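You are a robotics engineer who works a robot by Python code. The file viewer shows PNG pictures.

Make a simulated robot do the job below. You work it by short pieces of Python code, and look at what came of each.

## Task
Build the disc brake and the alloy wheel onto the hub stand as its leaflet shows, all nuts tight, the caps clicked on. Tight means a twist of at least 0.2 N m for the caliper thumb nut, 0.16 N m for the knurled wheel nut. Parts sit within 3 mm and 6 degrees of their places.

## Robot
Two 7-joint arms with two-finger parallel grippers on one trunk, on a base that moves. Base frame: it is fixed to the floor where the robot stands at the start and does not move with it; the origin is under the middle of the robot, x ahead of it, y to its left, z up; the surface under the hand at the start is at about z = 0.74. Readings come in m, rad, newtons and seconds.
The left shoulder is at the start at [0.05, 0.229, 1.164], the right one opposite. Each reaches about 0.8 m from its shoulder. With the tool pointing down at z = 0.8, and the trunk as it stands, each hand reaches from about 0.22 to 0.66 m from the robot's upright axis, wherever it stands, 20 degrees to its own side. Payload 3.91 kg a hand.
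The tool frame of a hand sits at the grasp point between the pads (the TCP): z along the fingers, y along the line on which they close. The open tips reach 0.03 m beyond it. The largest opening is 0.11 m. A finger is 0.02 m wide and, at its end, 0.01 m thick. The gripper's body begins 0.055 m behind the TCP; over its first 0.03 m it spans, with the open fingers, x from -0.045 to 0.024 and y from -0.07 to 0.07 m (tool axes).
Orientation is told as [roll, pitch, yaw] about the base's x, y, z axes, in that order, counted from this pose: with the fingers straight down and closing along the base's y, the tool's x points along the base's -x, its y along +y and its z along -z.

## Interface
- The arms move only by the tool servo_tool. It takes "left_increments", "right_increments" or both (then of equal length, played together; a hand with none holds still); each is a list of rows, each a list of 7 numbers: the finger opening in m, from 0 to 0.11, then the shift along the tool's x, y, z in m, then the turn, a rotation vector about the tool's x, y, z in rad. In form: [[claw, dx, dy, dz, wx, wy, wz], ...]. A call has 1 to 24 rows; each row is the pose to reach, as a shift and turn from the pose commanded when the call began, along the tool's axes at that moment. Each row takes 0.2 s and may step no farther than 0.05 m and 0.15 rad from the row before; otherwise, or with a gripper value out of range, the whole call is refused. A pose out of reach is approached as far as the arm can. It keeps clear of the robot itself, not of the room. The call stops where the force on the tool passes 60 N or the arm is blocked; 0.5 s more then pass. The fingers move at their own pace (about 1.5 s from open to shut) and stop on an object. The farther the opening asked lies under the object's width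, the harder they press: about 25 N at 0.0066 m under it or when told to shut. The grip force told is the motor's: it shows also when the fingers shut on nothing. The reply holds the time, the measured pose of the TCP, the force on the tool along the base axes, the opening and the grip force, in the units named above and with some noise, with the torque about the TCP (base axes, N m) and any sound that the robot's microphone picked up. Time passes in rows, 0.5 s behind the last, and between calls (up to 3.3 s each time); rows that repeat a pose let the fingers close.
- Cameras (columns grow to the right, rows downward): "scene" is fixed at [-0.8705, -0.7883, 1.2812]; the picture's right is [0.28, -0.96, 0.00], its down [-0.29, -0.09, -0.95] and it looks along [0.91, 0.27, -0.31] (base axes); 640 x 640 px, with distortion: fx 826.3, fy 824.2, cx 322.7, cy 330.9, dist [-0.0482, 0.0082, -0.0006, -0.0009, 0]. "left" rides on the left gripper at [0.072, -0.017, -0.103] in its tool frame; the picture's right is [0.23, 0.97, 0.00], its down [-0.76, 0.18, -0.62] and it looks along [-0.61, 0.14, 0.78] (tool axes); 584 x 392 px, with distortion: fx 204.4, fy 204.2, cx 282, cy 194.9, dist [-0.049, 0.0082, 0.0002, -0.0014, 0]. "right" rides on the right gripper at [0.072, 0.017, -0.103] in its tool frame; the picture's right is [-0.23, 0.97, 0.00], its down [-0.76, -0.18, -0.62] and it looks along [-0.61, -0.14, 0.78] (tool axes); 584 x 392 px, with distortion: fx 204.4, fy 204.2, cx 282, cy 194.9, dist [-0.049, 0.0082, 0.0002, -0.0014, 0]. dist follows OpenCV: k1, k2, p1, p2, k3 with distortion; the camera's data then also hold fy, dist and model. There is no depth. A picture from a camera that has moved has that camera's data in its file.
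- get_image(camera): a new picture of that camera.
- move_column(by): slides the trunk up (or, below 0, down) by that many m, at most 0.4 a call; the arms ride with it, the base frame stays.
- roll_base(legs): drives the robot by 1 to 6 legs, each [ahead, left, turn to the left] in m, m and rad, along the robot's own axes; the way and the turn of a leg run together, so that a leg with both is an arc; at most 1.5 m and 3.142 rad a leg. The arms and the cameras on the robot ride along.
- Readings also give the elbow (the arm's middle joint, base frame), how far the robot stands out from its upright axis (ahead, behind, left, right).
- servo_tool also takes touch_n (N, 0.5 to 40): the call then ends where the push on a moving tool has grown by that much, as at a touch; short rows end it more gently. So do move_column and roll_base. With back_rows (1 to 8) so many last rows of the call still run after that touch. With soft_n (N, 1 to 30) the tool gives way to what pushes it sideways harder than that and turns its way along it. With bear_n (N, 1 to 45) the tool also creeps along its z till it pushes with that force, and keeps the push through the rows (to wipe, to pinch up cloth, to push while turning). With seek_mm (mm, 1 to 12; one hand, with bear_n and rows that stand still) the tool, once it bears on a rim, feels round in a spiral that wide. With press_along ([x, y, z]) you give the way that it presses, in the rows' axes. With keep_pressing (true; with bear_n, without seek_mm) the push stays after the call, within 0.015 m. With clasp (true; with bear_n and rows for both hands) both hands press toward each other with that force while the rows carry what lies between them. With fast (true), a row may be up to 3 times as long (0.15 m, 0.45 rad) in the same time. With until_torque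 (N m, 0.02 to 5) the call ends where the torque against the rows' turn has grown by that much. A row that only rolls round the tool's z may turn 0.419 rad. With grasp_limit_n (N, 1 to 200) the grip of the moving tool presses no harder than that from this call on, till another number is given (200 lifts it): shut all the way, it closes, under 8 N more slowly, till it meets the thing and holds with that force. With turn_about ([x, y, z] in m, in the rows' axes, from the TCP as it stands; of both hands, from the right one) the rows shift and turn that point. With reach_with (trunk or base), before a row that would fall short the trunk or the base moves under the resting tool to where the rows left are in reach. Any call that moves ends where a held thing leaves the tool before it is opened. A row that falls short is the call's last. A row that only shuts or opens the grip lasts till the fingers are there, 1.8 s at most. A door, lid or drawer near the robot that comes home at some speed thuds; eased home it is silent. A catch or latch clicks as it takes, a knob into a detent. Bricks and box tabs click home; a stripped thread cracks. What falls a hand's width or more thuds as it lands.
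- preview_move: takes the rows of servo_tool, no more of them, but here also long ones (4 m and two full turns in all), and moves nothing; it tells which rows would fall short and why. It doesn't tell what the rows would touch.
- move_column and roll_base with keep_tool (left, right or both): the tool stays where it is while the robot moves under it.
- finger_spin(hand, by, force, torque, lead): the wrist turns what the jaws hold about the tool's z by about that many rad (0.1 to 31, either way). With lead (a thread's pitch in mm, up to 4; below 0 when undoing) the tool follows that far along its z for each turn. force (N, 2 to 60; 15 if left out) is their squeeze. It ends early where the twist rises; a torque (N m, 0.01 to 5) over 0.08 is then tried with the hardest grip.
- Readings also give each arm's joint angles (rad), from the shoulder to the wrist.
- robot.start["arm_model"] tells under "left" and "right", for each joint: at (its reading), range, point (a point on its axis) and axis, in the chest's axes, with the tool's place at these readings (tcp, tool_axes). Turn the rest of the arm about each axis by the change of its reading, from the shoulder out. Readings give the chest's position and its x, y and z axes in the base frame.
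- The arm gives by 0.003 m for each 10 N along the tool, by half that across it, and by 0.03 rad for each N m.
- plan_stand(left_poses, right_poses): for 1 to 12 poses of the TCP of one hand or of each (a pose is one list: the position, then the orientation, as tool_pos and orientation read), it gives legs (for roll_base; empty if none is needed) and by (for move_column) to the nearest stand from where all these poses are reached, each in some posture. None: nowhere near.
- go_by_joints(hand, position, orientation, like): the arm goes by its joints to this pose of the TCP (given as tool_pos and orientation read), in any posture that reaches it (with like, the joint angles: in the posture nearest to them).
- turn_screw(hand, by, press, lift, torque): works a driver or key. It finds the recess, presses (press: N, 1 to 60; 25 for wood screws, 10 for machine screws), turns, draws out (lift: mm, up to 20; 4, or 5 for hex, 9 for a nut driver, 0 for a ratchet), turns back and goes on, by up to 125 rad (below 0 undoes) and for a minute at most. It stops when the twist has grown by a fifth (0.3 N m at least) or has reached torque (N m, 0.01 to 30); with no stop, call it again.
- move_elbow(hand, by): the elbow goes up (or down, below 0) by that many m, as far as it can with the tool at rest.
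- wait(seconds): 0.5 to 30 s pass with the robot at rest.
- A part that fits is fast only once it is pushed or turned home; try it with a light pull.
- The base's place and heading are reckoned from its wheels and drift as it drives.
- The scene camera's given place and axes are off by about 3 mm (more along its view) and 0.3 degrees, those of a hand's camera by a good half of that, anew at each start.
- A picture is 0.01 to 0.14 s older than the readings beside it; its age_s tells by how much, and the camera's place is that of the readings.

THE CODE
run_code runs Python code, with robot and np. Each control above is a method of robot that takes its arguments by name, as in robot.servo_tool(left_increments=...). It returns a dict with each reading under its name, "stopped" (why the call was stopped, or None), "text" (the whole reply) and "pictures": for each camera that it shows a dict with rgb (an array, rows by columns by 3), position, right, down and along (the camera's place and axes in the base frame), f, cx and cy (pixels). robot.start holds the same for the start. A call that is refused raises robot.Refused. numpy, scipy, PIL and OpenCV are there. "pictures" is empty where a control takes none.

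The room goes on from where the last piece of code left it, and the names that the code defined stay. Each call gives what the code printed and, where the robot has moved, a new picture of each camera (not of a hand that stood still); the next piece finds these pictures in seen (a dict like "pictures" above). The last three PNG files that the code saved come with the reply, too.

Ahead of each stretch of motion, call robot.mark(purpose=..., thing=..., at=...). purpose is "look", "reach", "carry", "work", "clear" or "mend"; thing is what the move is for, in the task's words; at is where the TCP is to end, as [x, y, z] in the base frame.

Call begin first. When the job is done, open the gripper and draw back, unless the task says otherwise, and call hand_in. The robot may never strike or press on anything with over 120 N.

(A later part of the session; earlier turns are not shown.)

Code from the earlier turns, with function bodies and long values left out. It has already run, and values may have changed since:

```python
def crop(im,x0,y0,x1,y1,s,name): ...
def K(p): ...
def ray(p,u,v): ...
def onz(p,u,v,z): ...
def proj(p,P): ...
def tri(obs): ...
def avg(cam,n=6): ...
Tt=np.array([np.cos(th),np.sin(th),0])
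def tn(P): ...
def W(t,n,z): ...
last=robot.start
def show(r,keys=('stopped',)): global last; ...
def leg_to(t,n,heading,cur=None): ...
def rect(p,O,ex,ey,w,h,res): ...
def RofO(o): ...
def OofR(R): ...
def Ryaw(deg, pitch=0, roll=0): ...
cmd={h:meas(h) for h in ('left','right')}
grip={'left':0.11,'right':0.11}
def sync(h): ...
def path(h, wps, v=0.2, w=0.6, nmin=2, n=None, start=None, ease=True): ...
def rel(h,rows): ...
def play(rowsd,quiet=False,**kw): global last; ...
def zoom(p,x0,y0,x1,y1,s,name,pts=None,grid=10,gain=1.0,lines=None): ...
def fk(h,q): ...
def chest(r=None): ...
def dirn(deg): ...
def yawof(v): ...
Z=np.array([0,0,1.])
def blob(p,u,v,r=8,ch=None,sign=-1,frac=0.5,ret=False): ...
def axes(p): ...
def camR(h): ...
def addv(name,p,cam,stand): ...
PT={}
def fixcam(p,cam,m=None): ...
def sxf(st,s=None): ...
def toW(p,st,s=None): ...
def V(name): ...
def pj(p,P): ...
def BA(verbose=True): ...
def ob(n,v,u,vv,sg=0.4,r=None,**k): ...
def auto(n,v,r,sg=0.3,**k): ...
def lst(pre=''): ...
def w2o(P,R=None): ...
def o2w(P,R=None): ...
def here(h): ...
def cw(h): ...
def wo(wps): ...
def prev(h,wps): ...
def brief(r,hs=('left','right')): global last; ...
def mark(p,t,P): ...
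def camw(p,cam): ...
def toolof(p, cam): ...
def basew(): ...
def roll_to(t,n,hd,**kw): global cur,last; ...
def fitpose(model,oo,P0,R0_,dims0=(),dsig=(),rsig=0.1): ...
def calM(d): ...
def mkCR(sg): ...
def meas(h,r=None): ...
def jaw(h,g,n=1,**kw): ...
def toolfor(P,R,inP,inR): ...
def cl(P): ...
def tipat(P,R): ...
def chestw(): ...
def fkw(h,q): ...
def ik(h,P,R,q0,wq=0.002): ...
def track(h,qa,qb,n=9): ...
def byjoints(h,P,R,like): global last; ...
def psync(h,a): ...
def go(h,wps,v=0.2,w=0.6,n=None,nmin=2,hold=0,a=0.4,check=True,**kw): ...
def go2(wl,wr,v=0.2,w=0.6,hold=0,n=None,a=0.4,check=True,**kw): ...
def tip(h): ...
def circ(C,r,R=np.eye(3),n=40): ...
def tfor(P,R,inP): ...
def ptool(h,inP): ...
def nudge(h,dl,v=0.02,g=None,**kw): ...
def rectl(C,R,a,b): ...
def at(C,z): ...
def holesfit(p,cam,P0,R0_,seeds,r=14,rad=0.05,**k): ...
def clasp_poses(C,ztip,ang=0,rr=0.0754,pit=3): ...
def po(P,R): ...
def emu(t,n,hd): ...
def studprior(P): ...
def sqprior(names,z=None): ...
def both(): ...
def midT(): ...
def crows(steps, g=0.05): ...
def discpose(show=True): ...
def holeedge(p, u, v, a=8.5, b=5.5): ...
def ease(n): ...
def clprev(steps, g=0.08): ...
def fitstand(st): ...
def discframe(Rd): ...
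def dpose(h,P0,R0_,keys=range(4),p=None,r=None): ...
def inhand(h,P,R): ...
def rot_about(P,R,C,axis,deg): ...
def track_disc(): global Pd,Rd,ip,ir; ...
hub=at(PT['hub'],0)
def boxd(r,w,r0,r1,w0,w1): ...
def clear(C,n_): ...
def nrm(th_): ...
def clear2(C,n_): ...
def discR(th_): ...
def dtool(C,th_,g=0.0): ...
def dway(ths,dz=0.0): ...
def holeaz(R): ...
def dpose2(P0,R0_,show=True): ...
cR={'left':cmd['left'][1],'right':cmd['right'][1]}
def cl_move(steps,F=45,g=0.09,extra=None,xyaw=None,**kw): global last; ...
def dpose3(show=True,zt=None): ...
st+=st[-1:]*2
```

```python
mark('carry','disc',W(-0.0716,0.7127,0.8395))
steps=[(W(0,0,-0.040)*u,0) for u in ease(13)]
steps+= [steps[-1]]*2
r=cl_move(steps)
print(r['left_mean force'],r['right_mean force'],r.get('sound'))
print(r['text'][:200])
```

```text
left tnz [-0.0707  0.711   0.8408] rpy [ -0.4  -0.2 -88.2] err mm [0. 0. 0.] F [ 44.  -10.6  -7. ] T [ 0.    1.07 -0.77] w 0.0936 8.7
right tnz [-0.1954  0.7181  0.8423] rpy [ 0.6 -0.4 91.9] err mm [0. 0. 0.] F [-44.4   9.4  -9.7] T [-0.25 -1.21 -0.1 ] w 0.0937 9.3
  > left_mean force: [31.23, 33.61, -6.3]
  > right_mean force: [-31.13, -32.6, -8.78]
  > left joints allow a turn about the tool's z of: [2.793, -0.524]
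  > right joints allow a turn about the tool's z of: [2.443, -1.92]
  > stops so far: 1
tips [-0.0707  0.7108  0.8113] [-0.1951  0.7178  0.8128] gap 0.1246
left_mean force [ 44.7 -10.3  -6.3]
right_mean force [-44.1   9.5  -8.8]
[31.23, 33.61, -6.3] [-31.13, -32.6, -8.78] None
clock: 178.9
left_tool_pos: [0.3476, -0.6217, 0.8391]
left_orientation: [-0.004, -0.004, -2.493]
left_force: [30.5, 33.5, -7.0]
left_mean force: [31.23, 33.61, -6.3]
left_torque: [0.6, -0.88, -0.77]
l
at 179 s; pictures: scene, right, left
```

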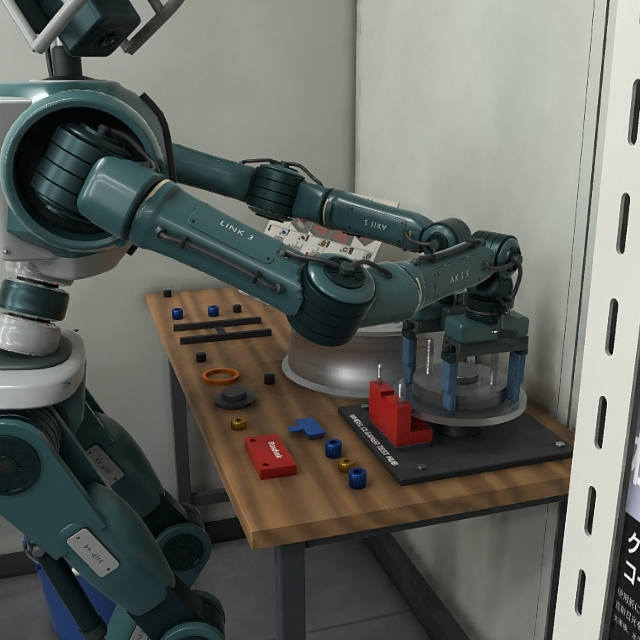

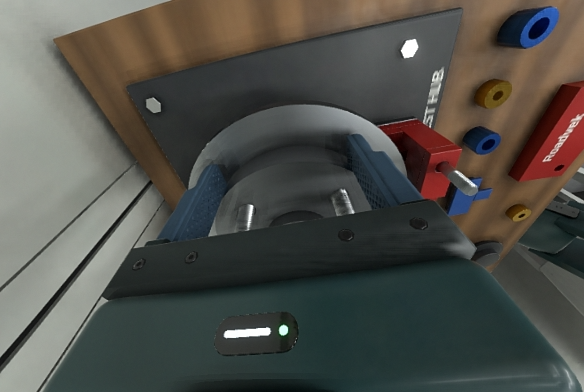

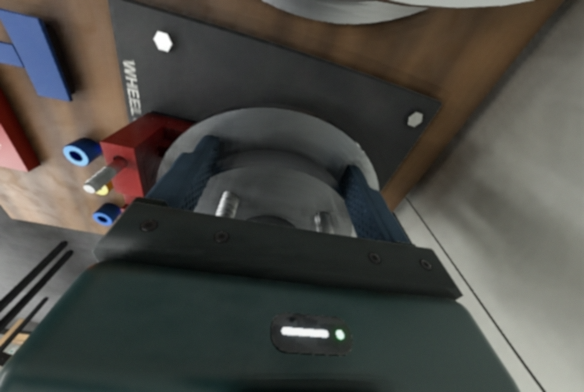

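```python
steps=[(W(0,0,-0.003)*u,0) for u in (0.5,1,1,1)]
r=cl_move(steps)
print(r['left_mean force'],r['right_mean force'],r.get('sound'))
```

```text
left tnz [-0.0708  0.7111  0.8408] rpy [ -0.3  -0.2 -88.2] err mm [0. 0. 0.] F [ 45.4 -10.5  -2. ] T [ 0.24  1.13 -0.7 ] w 0.0936 9.1
right tnz [-0.1954  0.7182  0.8422] rpy [ 0.5 -0.5 92. ] err mm [0. 0. 0.] F [-44.9   9.3  -3.3] T [ 0.04 -1.2  -0.16] w 0.0938 9.2
  > left_mean force: [32.07, 33.66, -1.34]
  > right_mean force: [-32.19, -32.75, -2.93]
  > left joints allow a turn about the tool's z of: [2.793, -0.524]
  > right joints allow a turn about the tool's z of: [2.443, -1.92]
  > stops so far: 1
tips [-0.0709  0.7109  0.8113] [-0.1951  0.7179  0.8127] gap 0.1245
left_mean force [45.4 -9.9 -1.3]
right_mean force [-45.    9.1  -2.9]
[32.07, 33.66, -1.34] [-32.19, -32.75, -2.93] None
at 180 s; pictures: scene
```

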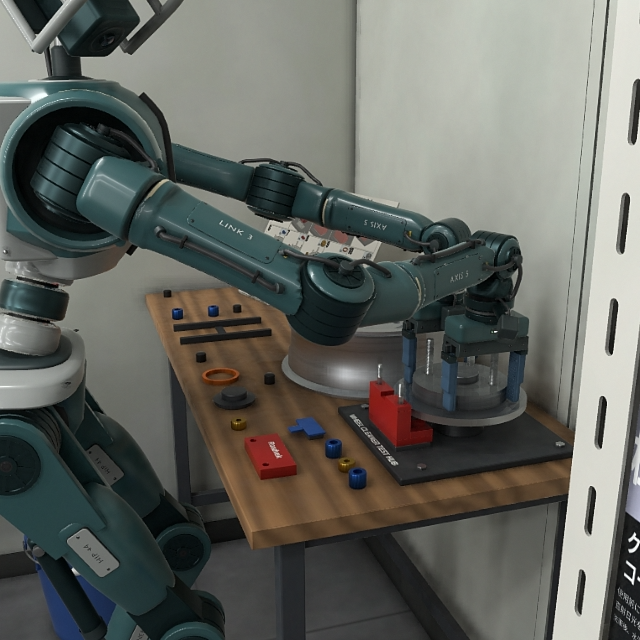

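```python
mark('clear','disc',here('left')[0])
r=cl_move([(Z*0,0)]*5,F=2)
print(r['left_mean force'],r['right_mean force'],r.get('sound'))
```

```text
left tnz [-0.065   0.7082  0.8431] rpy [  0.3  -4.  -87.3] err mm [0. 0. 0.] F [ 3.   3.4 -1.5] T [-0.04  0.09  0.19] w 0.0908 1.7
right tnz [-0.1982  0.7194  0.8415] rpy [ 0.2 -3.8 93.1] err mm [0. 0. 0.] F [-6.5  4.4 -4.5] T [ 0.03 -0.22 -0.27] w 0.091 2.8
  > left_mean force: [12.66, 7.08, -4.21]
  > right_mean force: [-11.65, -14.02, -4.19]
  > left joints allow a turn about the tool's z of: [5.585, -0.524]
  > right joints allow a turn about the tool's z of: [4.887, -1.745]
  > stops so far: 1
tips [-0.067   0.7085  0.8136] [-0.1963  0.7192  0.8121] gap 0.1297
left_mean force [14.5  1.2 -4.2]
right_mean force [-17.5   5.1  -4.2]
[12.66, 7.08, -4.21] [-11.65, -14.02, -4.19] None
at 181 s; pictures: scene, right, left
```

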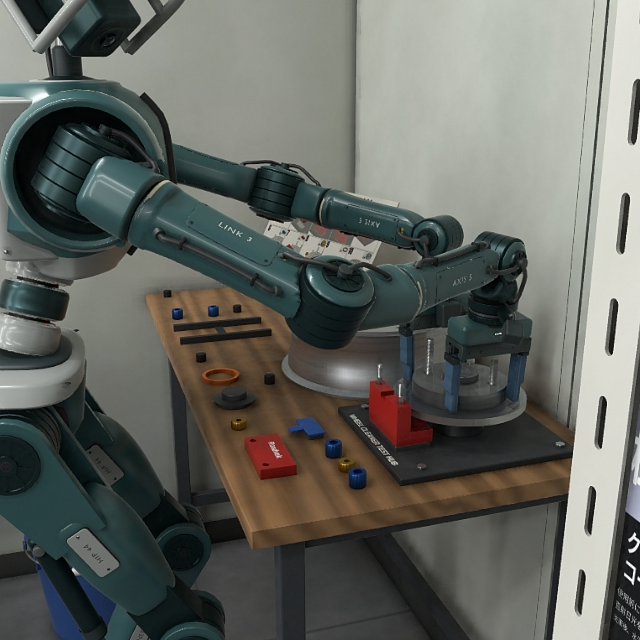

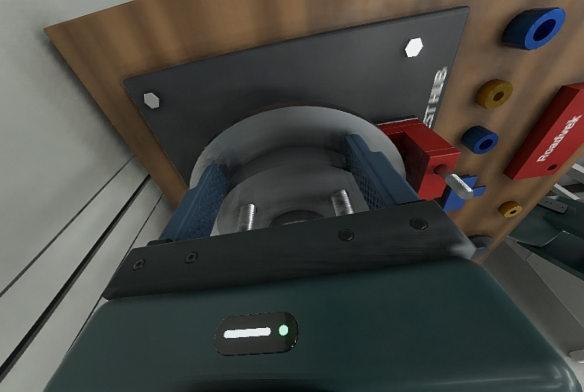

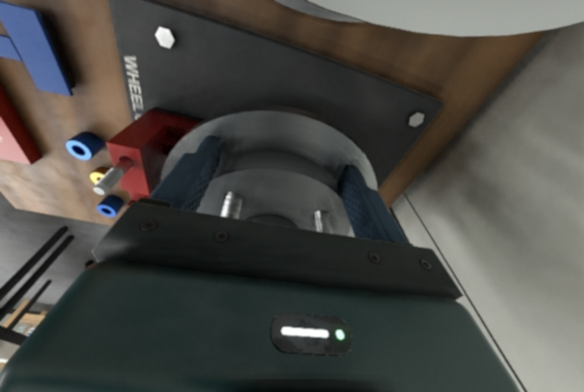

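```python
ps=fixcam(avg('scene',8),'scene')
zoom(ps,225,405,385,495,7,'a.png',gain=1.4)
zoom(ps,355,330,545,460,6,'b.png',gain=1.6)
pr=camw(avg('right',6),'right')
zoom(pr,400,0,584,250,4,'c.png',gain=1.3)
```

```text
at 181 s; pictures: a.png, b.png, c.png
```

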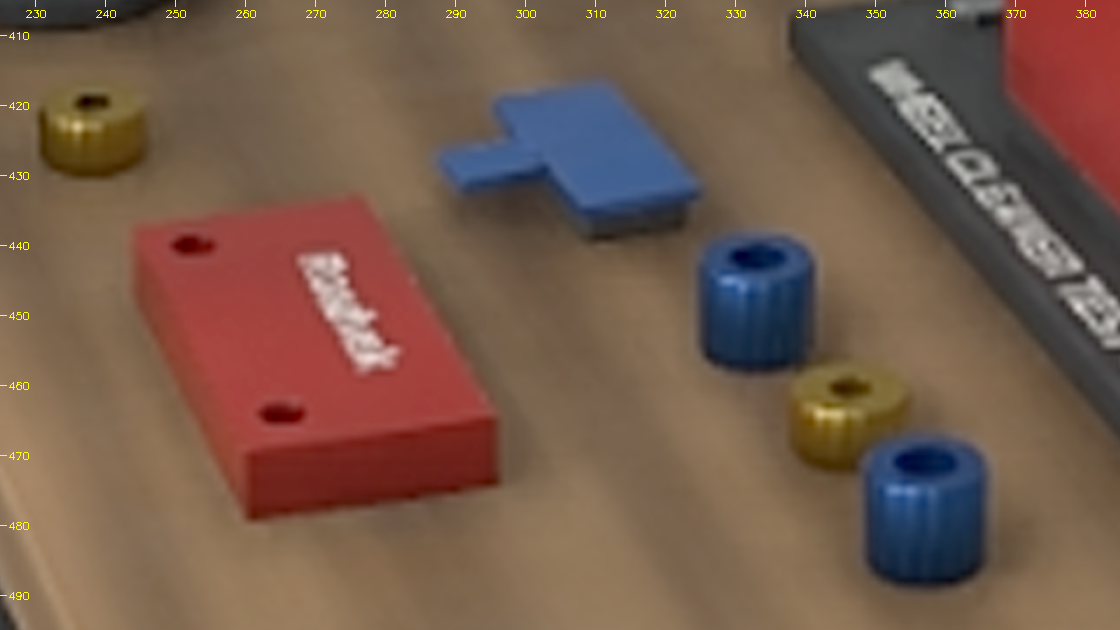

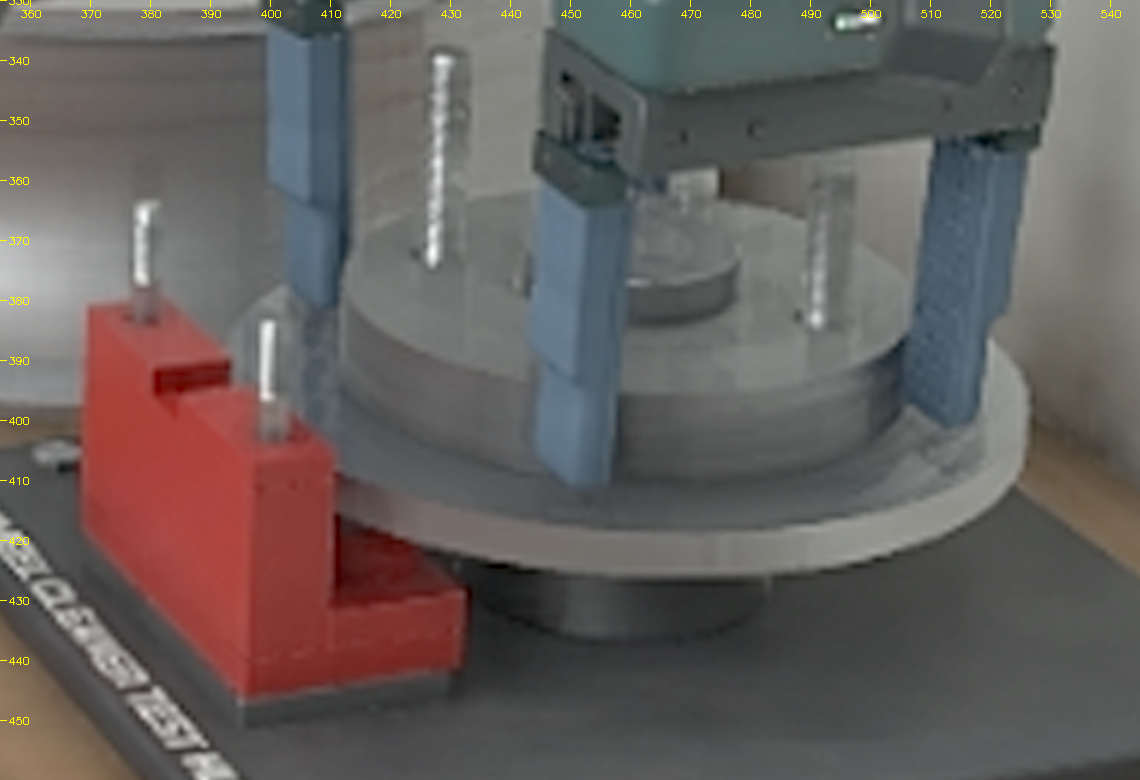

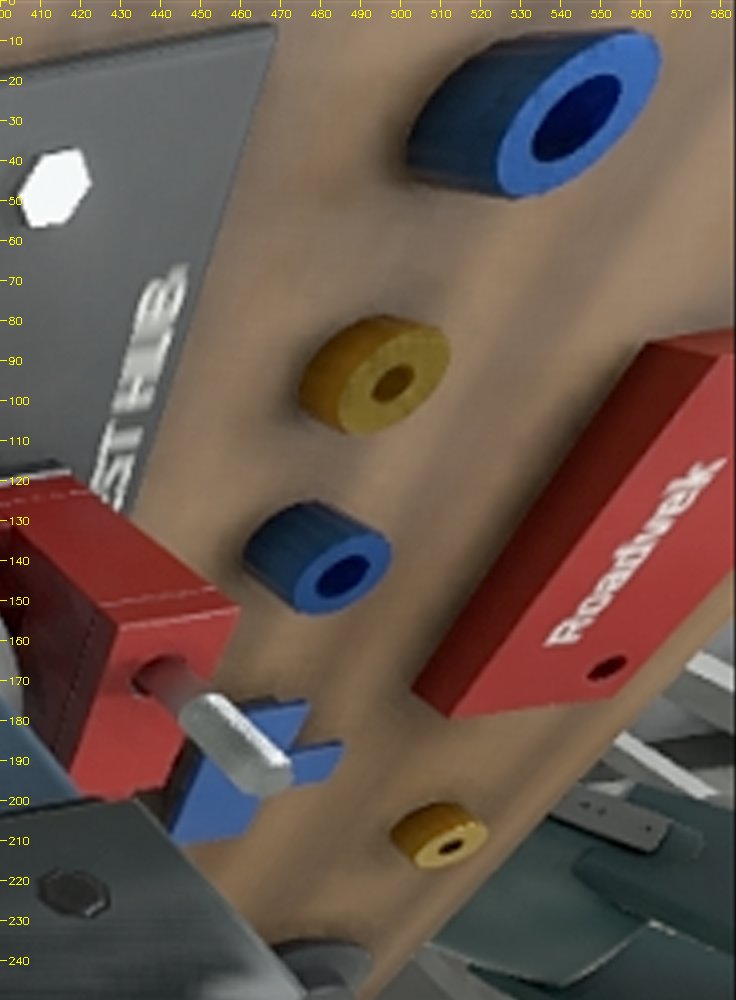

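```python
def px(u,v,x0,y0,s): return (x0+u/s,y0+v/s)
A=lambda u,v:px(u,v,225,405,7)
b1=onz(ps,*A(247,521),0.74);b2=onz(ps,*A(498,484),0.74);print('bottom',tn(b1),tn(b2))
for z in (0.753,0.754,0.755,0.756):
    print(z,[np.round(tn(onz(ps,*A(*q),z)),4).tolist() for q in [(245,452),(498,414),(360,196),(133,229),(282,413),(193,244)]])
print('pad')
for z in (0.750,):
    print(z,[np.round(tn(onz(ps,*A(*q),z)),4).tolist() for q in [(492,97),(606,82),(702,188),(582,211),(438,151),(460,181),(548,166),(516,139)]])
B=lambda u,v:px(u,v,355,330,6)
hb=W(-0.1339,0.7148,0)
zoom(ps,355,330,545,460,6,'b.png',gain=1.6,lines=[circ(at(hb,0.8305),0.070),circ(at(hb,0.8065),0.1),circ(at(hb,0.7965),0.1),circ(at(hb,0.8415),0.026)]);
pl=camw(avg('left',6),'left')
zoom(pl,0,0,160,250,4,'c.png',gain=1.3);
```

```text
bottom [-0.1843  0.392   0.74  ] [-0.1849  0.4428  0.74  ]
0.753 [[-0.1805, 0.3929, 0.753], [-0.1805, 0.4442, 0.753], [-0.0744, 0.4445, 0.753], [-0.0753, 0.3947, 0.753], [-0.1668, 0.4039, 0.753], [-0.0863, 0.405, 0.753]]
0.754 [[-0.1823, 0.3925, 0.754], [-0.1823, 0.4437, 0.754], [-0.0765, 0.444, 0.754], [-0.0773, 0.3943, 0.754], [-0.1686, 0.4034, 0.754], [-0.0884, 0.4046, 0.754]]
0.755 [[-0.1842, 0.3921, 0.755], [-0.1842, 0.4432, 0.755], [-0.0786, 0.4434, 0.755], [-0.0794, 0.3938, 0.755], [-0.1705, 0.4029, 0.755], [-0.0904, 0.4041, 0.755]]
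0.756 [[-0.1861, 0.3916, 0.756], [-0.1861, 0.4427, 0.756], [-0.0806, 0.4429, 0.756], [-0.0815, 0.3934, 0.756], [-0.1724, 0.4025, 0.756], [-0.0925, 0.4037, 0.756]]
pad
0.75 [[-0.0273, 0.4875, 0.75], [-0.0275, 0.5142, 0.75], [-0.0874, 0.5172, 0.75], [-0.0904, 0.4892, 0.75], [-0.0513, 0.4683, 0.75], [-0.0676, 0.4686, 0.75], [-0.0662, 0.4889, 0.75], [-0.0506, 0.4863, 0.75]]
at 181 s; pictures: b.png, c.png
```

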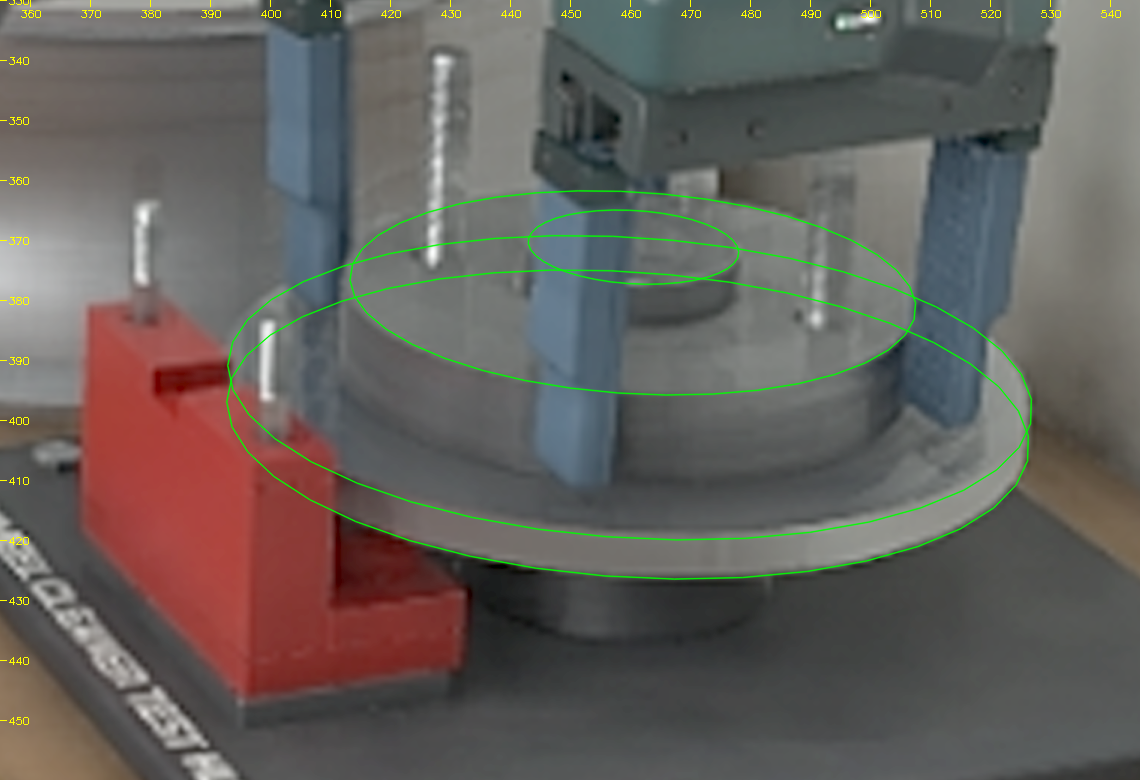

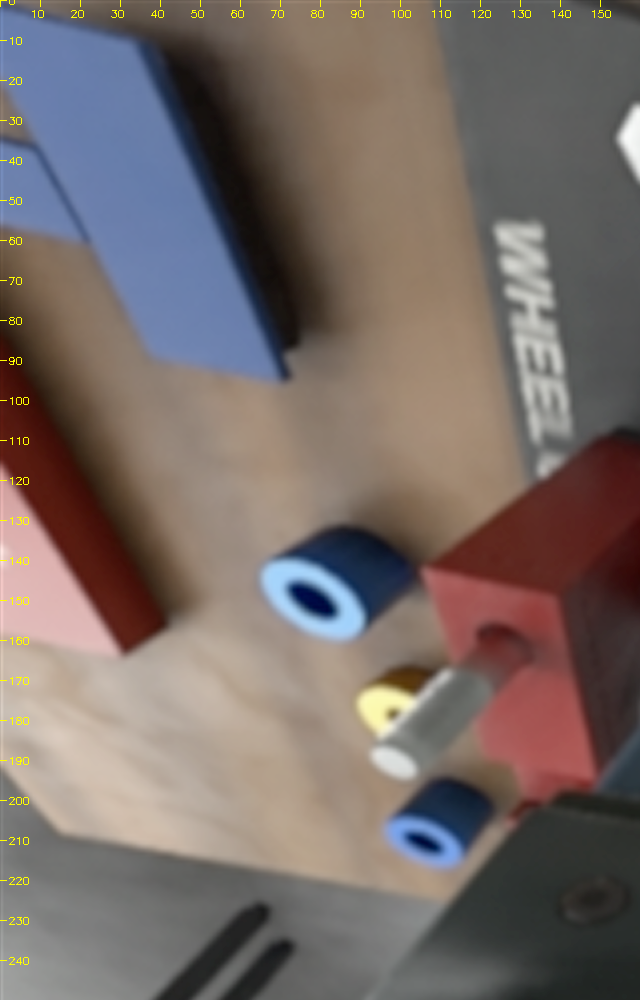

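```python
for h in ('left','right'):
    cmd[h]=(meas(h)[0],cR[h]);grip[h]=0.09
PL,RL=cw('left');PR,RR=cw('right')
padC=W(-0.058,0.502,0.75)
wl=[(PL+W(0.012,0,0.008),RL,0.09),(PL+W(0.016,0,0.10),RL,0.09),(W(0.10,0.70,1.0),Ryaw(268),0.06),(W(0.28,0.68,1.01),Ryaw(262),0.06)]
wr=[(PR+W(-0.012,0,0.008),RR,0.09),(PR+W(-0.016,0,0.10),RR,0.09),(W(-0.14,0.58,0.94),Ryaw(40),0.08),(tipat(at(padC,0.80),Ryaw(0)),Ryaw(0),0.08)]
mark('clear','disc',wl[1][0])
r=go2(wl[:2],wr[:2],v=0.1,a=0)
mark('reach','blue outer pad',wr[-1][0])
r=go2(wl[2:],wr[2:],v=0.18,w=0.6,hold=1,a=0.8)
```

```text
left tnz [-0.0525  0.7052  0.9449] rpy [  0.3  -4.6 -88. ] err mm [-3.6 -2.9  1.8] F [-0.3  0.6 -0.1] T [0.02 0.03 0.  ] w 0.09 0.0
right tnz [-0.2108  0.7172  0.9452] rpy [ 0.1 -4.7 93.8] err mm [ 3.4 -2.3  3.7] F [-0.9  0.   0. ] T [-0.02  0.02  0.  ] w 0.09 0.1
  > left joints allow a turn about the tool's z of: [5.585, -0.349]
  > right joints allow a turn about the tool's z of: [4.189, -1.92]
  > stops so far: 1
left tnz [0.2787 0.6785 1.01  ] rpy [ -0.3   0.1 -97.9] err mm [-1.3 -1.5  0. ] F [-0.9  0.3  1. ] T [ 0.03 -0.02  0.01] w 0.06 0.1
right tnz [-0.0587  0.5018  0.8325] rpy [-0.  -0.   0.2] err mm [-0.7 -0.2  3. ] F [0.1 0.6 0.4] T [ 0.01 -0.    0.  ] w 0.08 0.0
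  > left joints allow a turn about the tool's z of: [5.236, -0.698]
  > right joints allow a turn about the tool's z of: [1.92, -4.538]
  > stops so far: 1
at 187 s; pictures: scene, right, left
```

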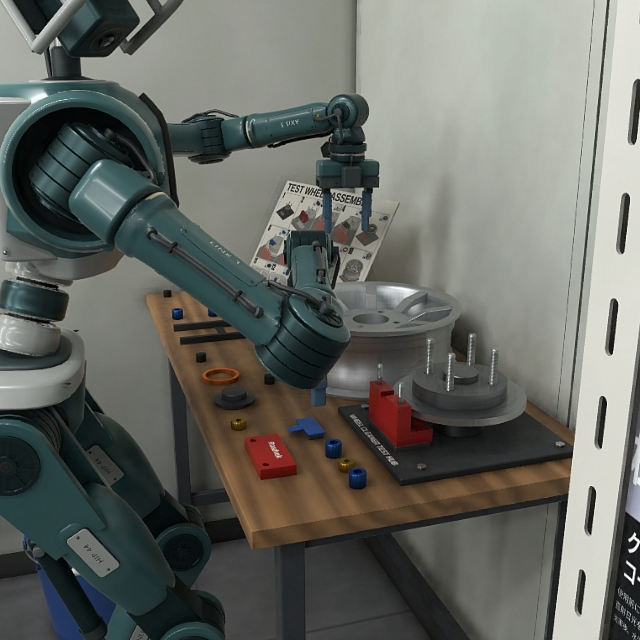

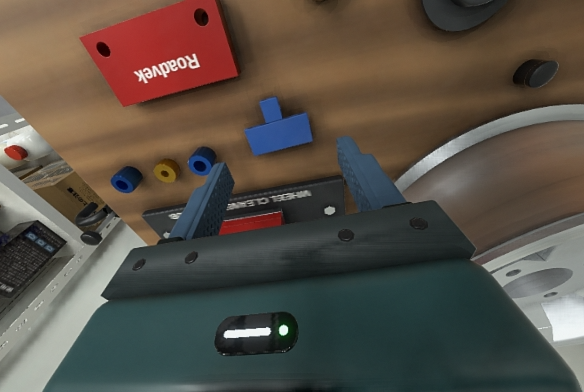

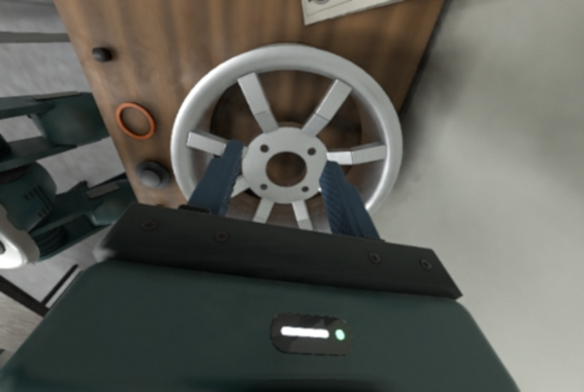

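```python
print(tn(o2w(np.array(last['right_elbow']),np.eye(3))[0]),last['right_joint angles'])
pr=camw(avg('right',8),'right');p_pad=pr
zoom(pr,230,85,330,170,10,'a.png',gain=1.2);
zoom(pr,70,0,250,115,6,'b.png',gain=1.2);
```

```text
[-0.3424  0.4045  0.9898] [0.888, 0.476, -1.314, 1.99, 0.986, -1.724, 1.302]
at 187 s; pictures: a.png, b.png
```

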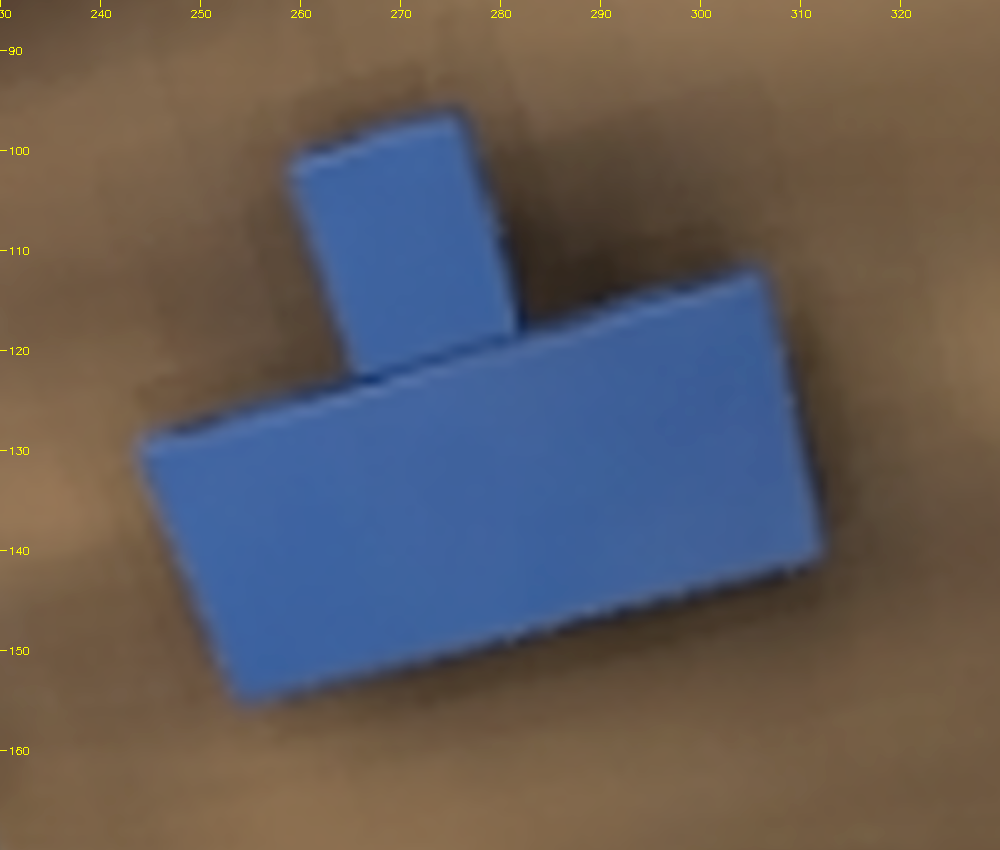

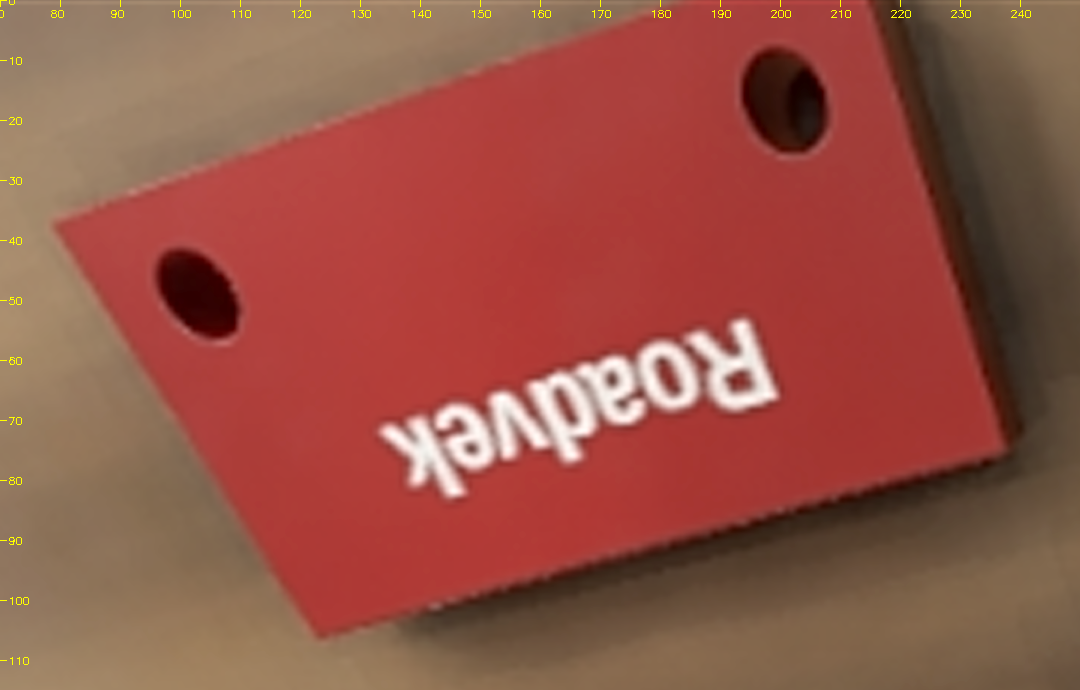

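```python
A=lambda u,v:px(u,v,230,85,10)
pq=[(135,440),(765,268),(826,556),(237,708),(287,165),(462,108),(520,335),(355,380)]
for z in (0.75,0.7515):
    print(z,[np.round(tn(onz(pr,*A(*q),z)),4).tolist() for q in pq])
B=lambda u,v:px(u,v,70,0,6)
rq=[(52,223),(1008,452),(318,640),(868,0),(668,0),(198,294),(786,100),(156,270),(241,320),(742,90),(830,112)]
for z in (0.754,0.755,0.756):
    print(z,[np.round(tn(onz(pr,*B(*q),z)),4).tolist() for q in rq])
S=lambda u,v:px(u,v,225,405,7)
for a,b in [((52,223),(245,452)),((1008,452),(360,196)),((318,640),(498,414)),((198,294),(282,413)),((786,100),(193,244))]:
    P,e=tri([(pr,*B(*a)),(ps,*S(*b))]);print(tn(P),e)
for a,b in [((135,440),(582,211)),((765,268),(492,97)),((826,556),(606,82)),((237,708),(702,188))]:
    P,e=tri([(pr,*A(*a)),(ps,*S(*b))]);print(tn(P),e)
```

```text
0.75 [[-0.0925, 0.4895, 0.75], [-0.0326, 0.4873, 0.75], [-0.0312, 0.5157, 0.75], [-0.0919, 0.5184, 0.75], [-0.0715, 0.4693, 0.75], [-0.0556, 0.4683, 0.75], [-0.0552, 0.4882, 0.75], [-0.0709, 0.4888, 0.75]]
0.7515 [[-0.0921, 0.489, 0.7515], [-0.0327, 0.4869, 0.7515], [-0.0313, 0.515, 0.7515], [-0.0915, 0.5177, 0.7515], [-0.0713, 0.469, 0.7515], [-0.0555, 0.468, 0.7515], [-0.0551, 0.4878, 0.7515], [-0.0707, 0.4883, 0.7515]]
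0.754 [[-0.1862, 0.3927, 0.754], [-0.081, 0.4457, 0.754], [-0.1873, 0.4437, 0.754], [-0.0804, 0.3991, 0.754], [-0.1021, 0.3936, 0.754], [-0.1738, 0.4036, 0.754], [-0.0932, 0.405, 0.754], [-0.1772, 0.4001, 0.754], [-0.1704, 0.4073, 0.754], [-0.0977, 0.4029, 0.754], [-0.0887, 0.4072, 0.754]]
0.755 [[-0.1854, 0.3929, 0.755], [-0.0808, 0.4456, 0.755], [-0.1866, 0.4436, 0.755], [-0.0802, 0.3993, 0.755], [-0.1017, 0.3938, 0.755], [-0.1731, 0.4037, 0.755], [-0.0929, 0.4051, 0.755], [-0.1764, 0.4002, 0.755], [-0.1697, 0.4074, 0.755], [-0.0974, 0.403, 0.755], [-0.0884, 0.4074, 0.755]]
0.756 [[-0.1846, 0.3931, 0.756], [-0.0805, 0.4455, 0.756], [-0.1858, 0.4435, 0.756], [-0.0799, 0.3994, 0.756], [-0.1014, 0.394, 0.756], [-0.1724, 0.4038, 0.756], [-0.0926, 0.4052, 0.756], [-0.1757, 0.4004, 0.756], [-0.169, 0.4076, 0.756], [-0.0971, 0.4032, 0.756], [-0.0882, 0.4075, 0.756]]
[-0.185   0.3925  0.7554] [array([-0.5, -0.9]), array([ 0.4, -0. ])]
[-0.0803  0.4443  0.7559] [array([-0.2, -1.8]), array([ 0.8, -0.1])]
[-0.1857  0.4432  0.7559] [array([-0.2, -0.5]), array([ 0.3, -0.1])]
[-0.1723  0.4032  0.7559] [array([-0.4, -1. ]), array([ 0.5, -0. ])]
[-0.0925  0.4045  0.7559] [array([-0.3, -1.4]), array([0.5, 0. ])]
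[-0.0922  0.4889  0.751 ] [array([-0. , -0.3]), array([ 0.2, -0.1])]
[-0.0327  0.4863  0.7526] [array([-0. , -0.3]), array([ 0.2, -0.1])]
[-0.0312  0.5138  0.7521] [array([-0.1, -0.9]), array([ 0.5, -0.3])]
[-0.0912  0.5166  0.7521] [array([-0.1, -0.7]), array([ 0.4, -0.2])]
at 187 s; pictures: none, as the robot has not moved
```

```python
padC=W(-0.0619,0.5023,0.751);Rp=Ryaw(2.3)
redC=W(-0.1332,0.419,0.7555);redYaw=-1.1
Pg=tipat(at(padC,0.7425),Rp)
mark('reach','blue outer pad',Pg)
r=go('right',[(Pg+Z*0.025,Rp,0.076),(Pg,Rp,0.074)],v=0.08,a=0.5,hold=1)
print(tn(tip('right')))
```

```text
right tnz [-0.0608  0.5018  0.7728] rpy [0.  0.1 2.7] err mm [ 1.1 -0.5  0.8] F [-0.1  0.5  0. ] T [-0.04  0.01 -0.03] w 0.074 0.0
  > right joints allow a turn about the tool's z of: [2.443, -4.538]
  > stops so far: 1
[-0.0608  0.5017  0.7433]
at 188 s; pictures: scene, right
```

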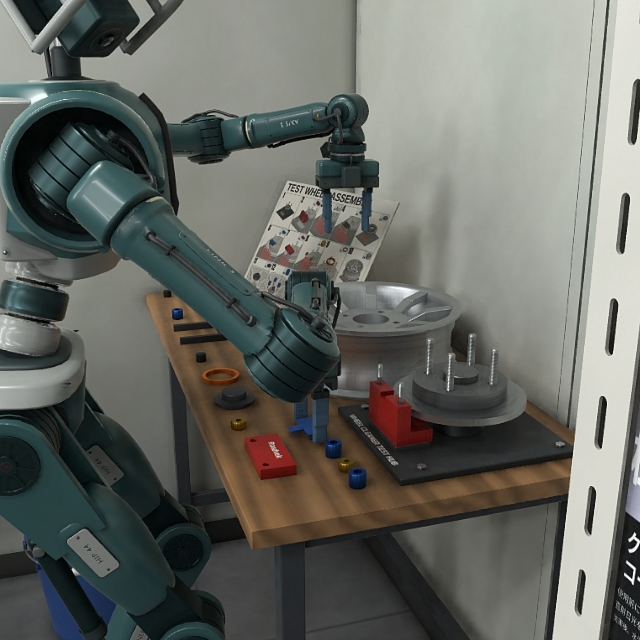

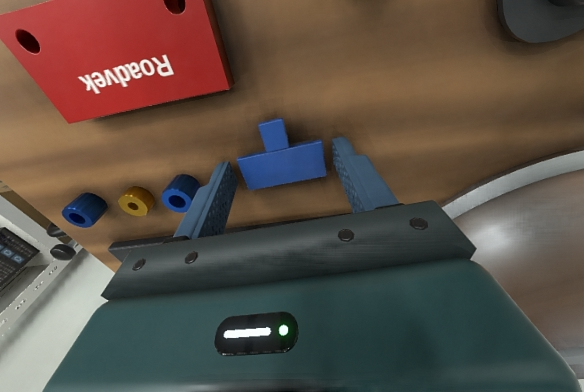

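```python
p_pad2=camw(avg('right',6),'right')
r=jaw('right',0.052,n=2)
p_pad3=camw(avg('right',6),'right');Pg_,Rg_=here('right')
R0=Ryaw(0.3)
tgt=W(-0.133,0.6275,0)
mark('carry','blue outer pad',tipat(at(tgt,0.81),R0))
P,R=cw('right')
r=go('right',[(P+Z*0.03,R,0.052),(W(-0.075,0.525,0.892),R0,0.052),(tipat(at(tgt,0.868),R0),R0,0.052),(tipat(at(tgt,0.838),R0),R0,0.052)],v=0.12,a=0,hold=1)
pr=camw(avg('right',8),'right');p_pad4=pr
zoom(pr,200,70,380,215,6,'a.png',gain=1.2);
zoom(p_pad3,200,70,380,215,6,'b.png',gain=1.2);
```

```text
right tnz [-0.0608  0.5017  0.7729] rpy [0.1 0.1 2.7] err mm [ 1.1 -0.6  0.9] F [ 0.  -0.4  0.2] T [-0.01 -0.01  0.01] w 0.0593 24.6
  > left_mean force: [-0.16, 0.11, -0.03]
  > right_mean force: [-0.19, 0.07, 0.19]
  > right joints allow a turn about the tool's z of: [2.443, -4.538]
  > stops so far: 1
right tnz [-0.1305  0.6266  0.8689] rpy [ 0.2 -0.2  0.8] err mm [ 2.5 -0.9  1.4] F [-0.3  0.4 -1. ] T [-0.    0.02  0.03] w 0.0593 24.4
  > right joints allow a turn about the tool's z of: [2.269, -4.014]
  > stops so far: 1
at 192 s; pictures: scene, right, a.png, b.png
```

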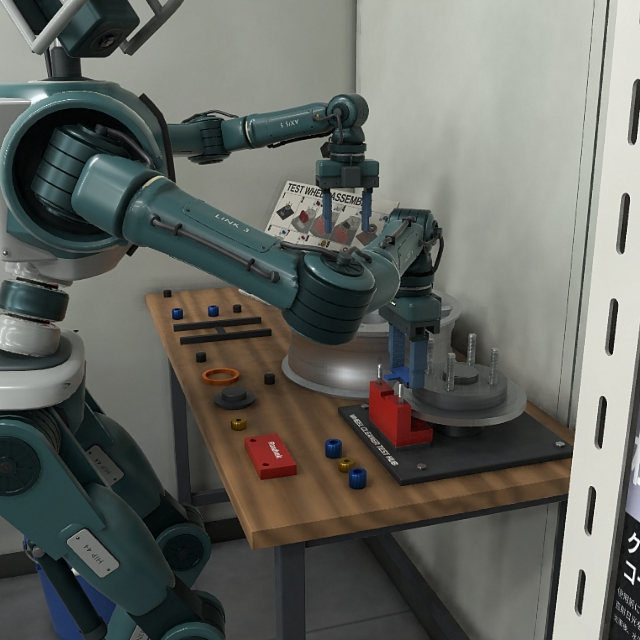

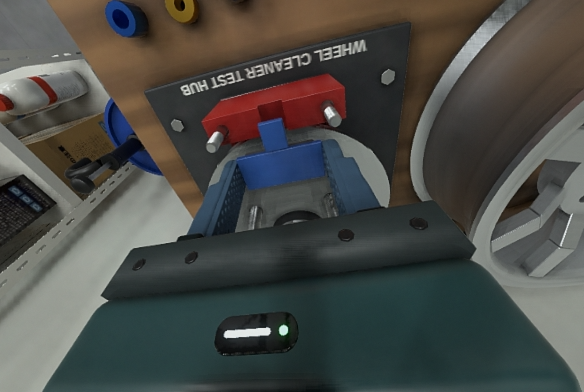

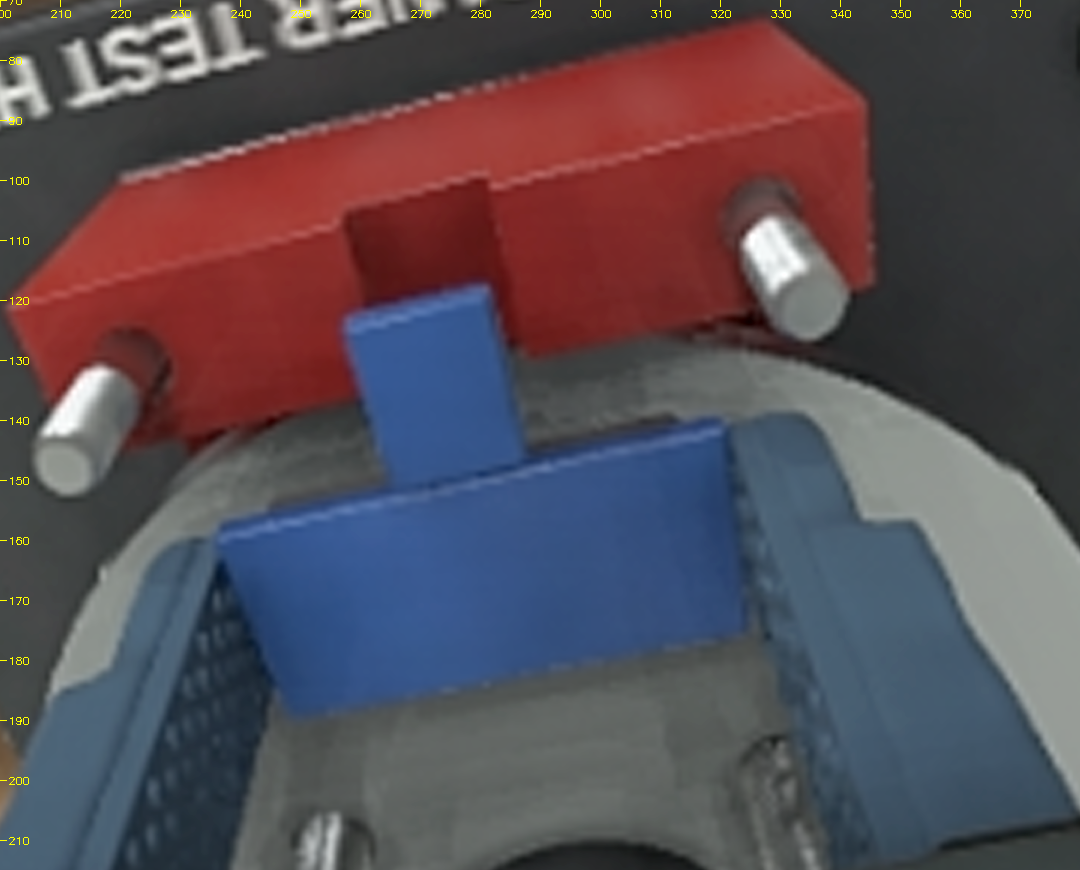

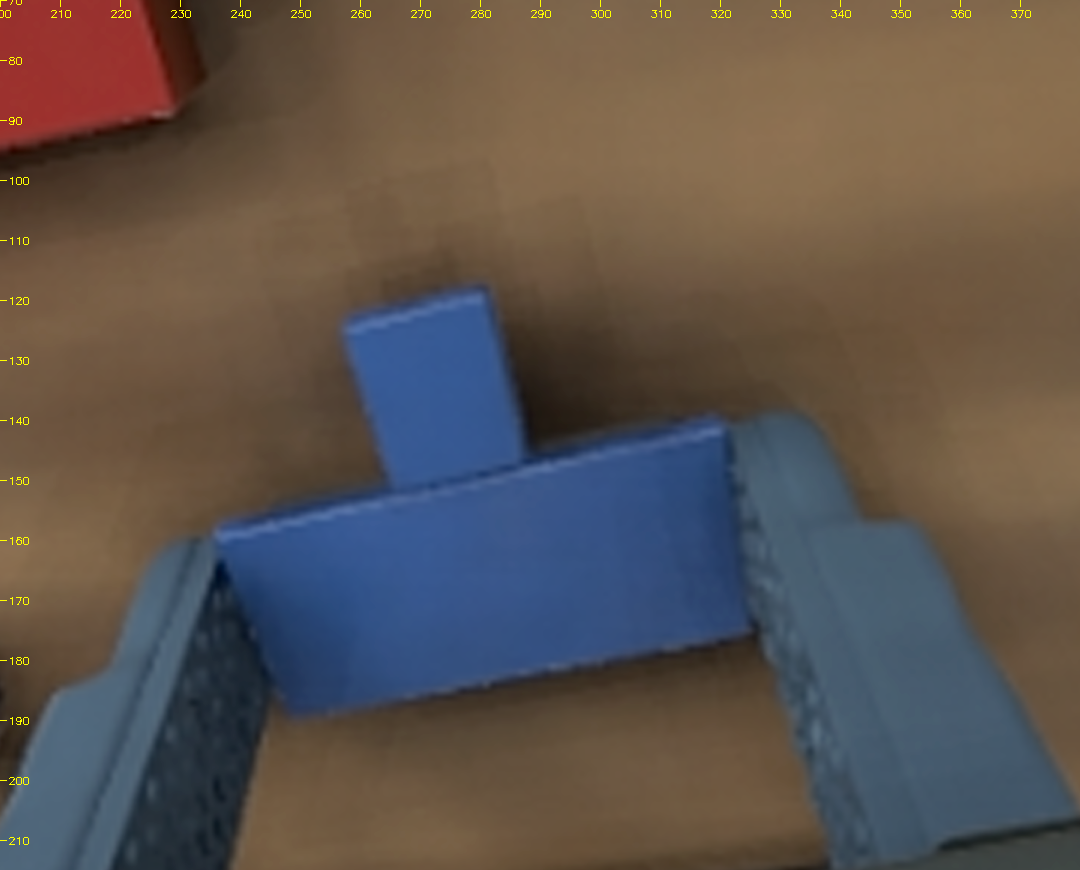

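```python
A=lambda u,v:px(u,v,200,70,6)
P,R=here('right');ztop=P[2]-Pg_[2]+0.7512
print('ztop',ztop)
print('pad',[np.round(tn(onz(pr,*A(*q),ztop)),4).tolist() for q in [(216,537),(728,428),(754,633),(290,718)]])
print('tab',[np.round(tn(onz(pr,*A(*q),ztop-0.0005)),4).tolist() for q in [(345,325),(490,290),(527,458),(389,485)]])
print('wall',[np.round(tn(onz(pr,*A(*q),0.8203)),4).tolist() for q in [(8,305),(866,99),(874,285),(526,357),(493,188),(344,222)]])
print('pin tops',[np.round(tn(onz(pr,*A(*q),0.851)),4).tolist() for q in [(65,467),(812,308)]])
print('pin base',[np.round(tn(onz(pr,*A(*q),0.8203)),4).tolist() for q in [(130,363),(760,213)]])
print(tn(PT['p1']),tn(PT['p2']))
```

```text
ztop 0.8472813855108243
pad [[-0.1603, 0.6145, 0.8473], [-0.1009, 0.614, 0.8473], [-0.1005, 0.6416, 0.8473], [-0.1603, 0.6415, 0.8473]]
tab [[-0.1387, 0.5941, 0.8468], [-0.1231, 0.5939, 0.8468], [-0.1232, 0.613, 0.8468], [-0.1391, 0.6128, 0.8468]]
wall [[-0.184, 0.5906, 0.8203], [-0.0782, 0.5902, 0.8203], [-0.0782, 0.6118, 0.8203], [-0.1223, 0.6116, 0.8203], [-0.1219, 0.5907, 0.8203], [-0.1402, 0.5905, 0.8203]]
pin tops [[-0.172, 0.6009, 0.851], [-0.0917, 0.6012, 0.851]]
pin base [[-0.172, 0.6011, 0.8203], [-0.0913, 0.6002, 0.8203]]
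[-0.0937  0.6004  0.8509] [-0.1732  0.6007  0.8511]
at 192 s; pictures: none, as the robot has not moved
```

```python
r=nudge('right',[W(-0.0005,-0.0005,-0.006),W(-0.0005,-0.0005,-0.033)],v=0.025,touch_n=3)
print(tn(tip('right')))
pr=camw(avg('right',6),'right')
zoom(pr,200,70,380,215,6,'a.png',gain=1.2);
```

```text
right tnz [-0.1327  0.6278  0.8427] rpy [ 0.2 -0.3  0.7] err mm [0. 0. 0.] F [ 0.5 -0.6  0.6] T [ 0.02 -0.02  0.  ] w 0.0593 24.4
  > right joints allow a turn about the tool's z of: [2.443, -3.84]
  > stops so far: 1
  > stopped in row 8 (right hand): the force on the tool changed by as much as was asked; the commanded pose now lies on the row's line, as far along as the tool got
STOPPED stopped in row 8 (right hand): the force on the tool changed by as much as was asked; the commanded pose now lies on the row's line, as far along as the tool got
[-0.1326  0.628   0.8132]
at 194 s; pictures: scene, right, a.png
```

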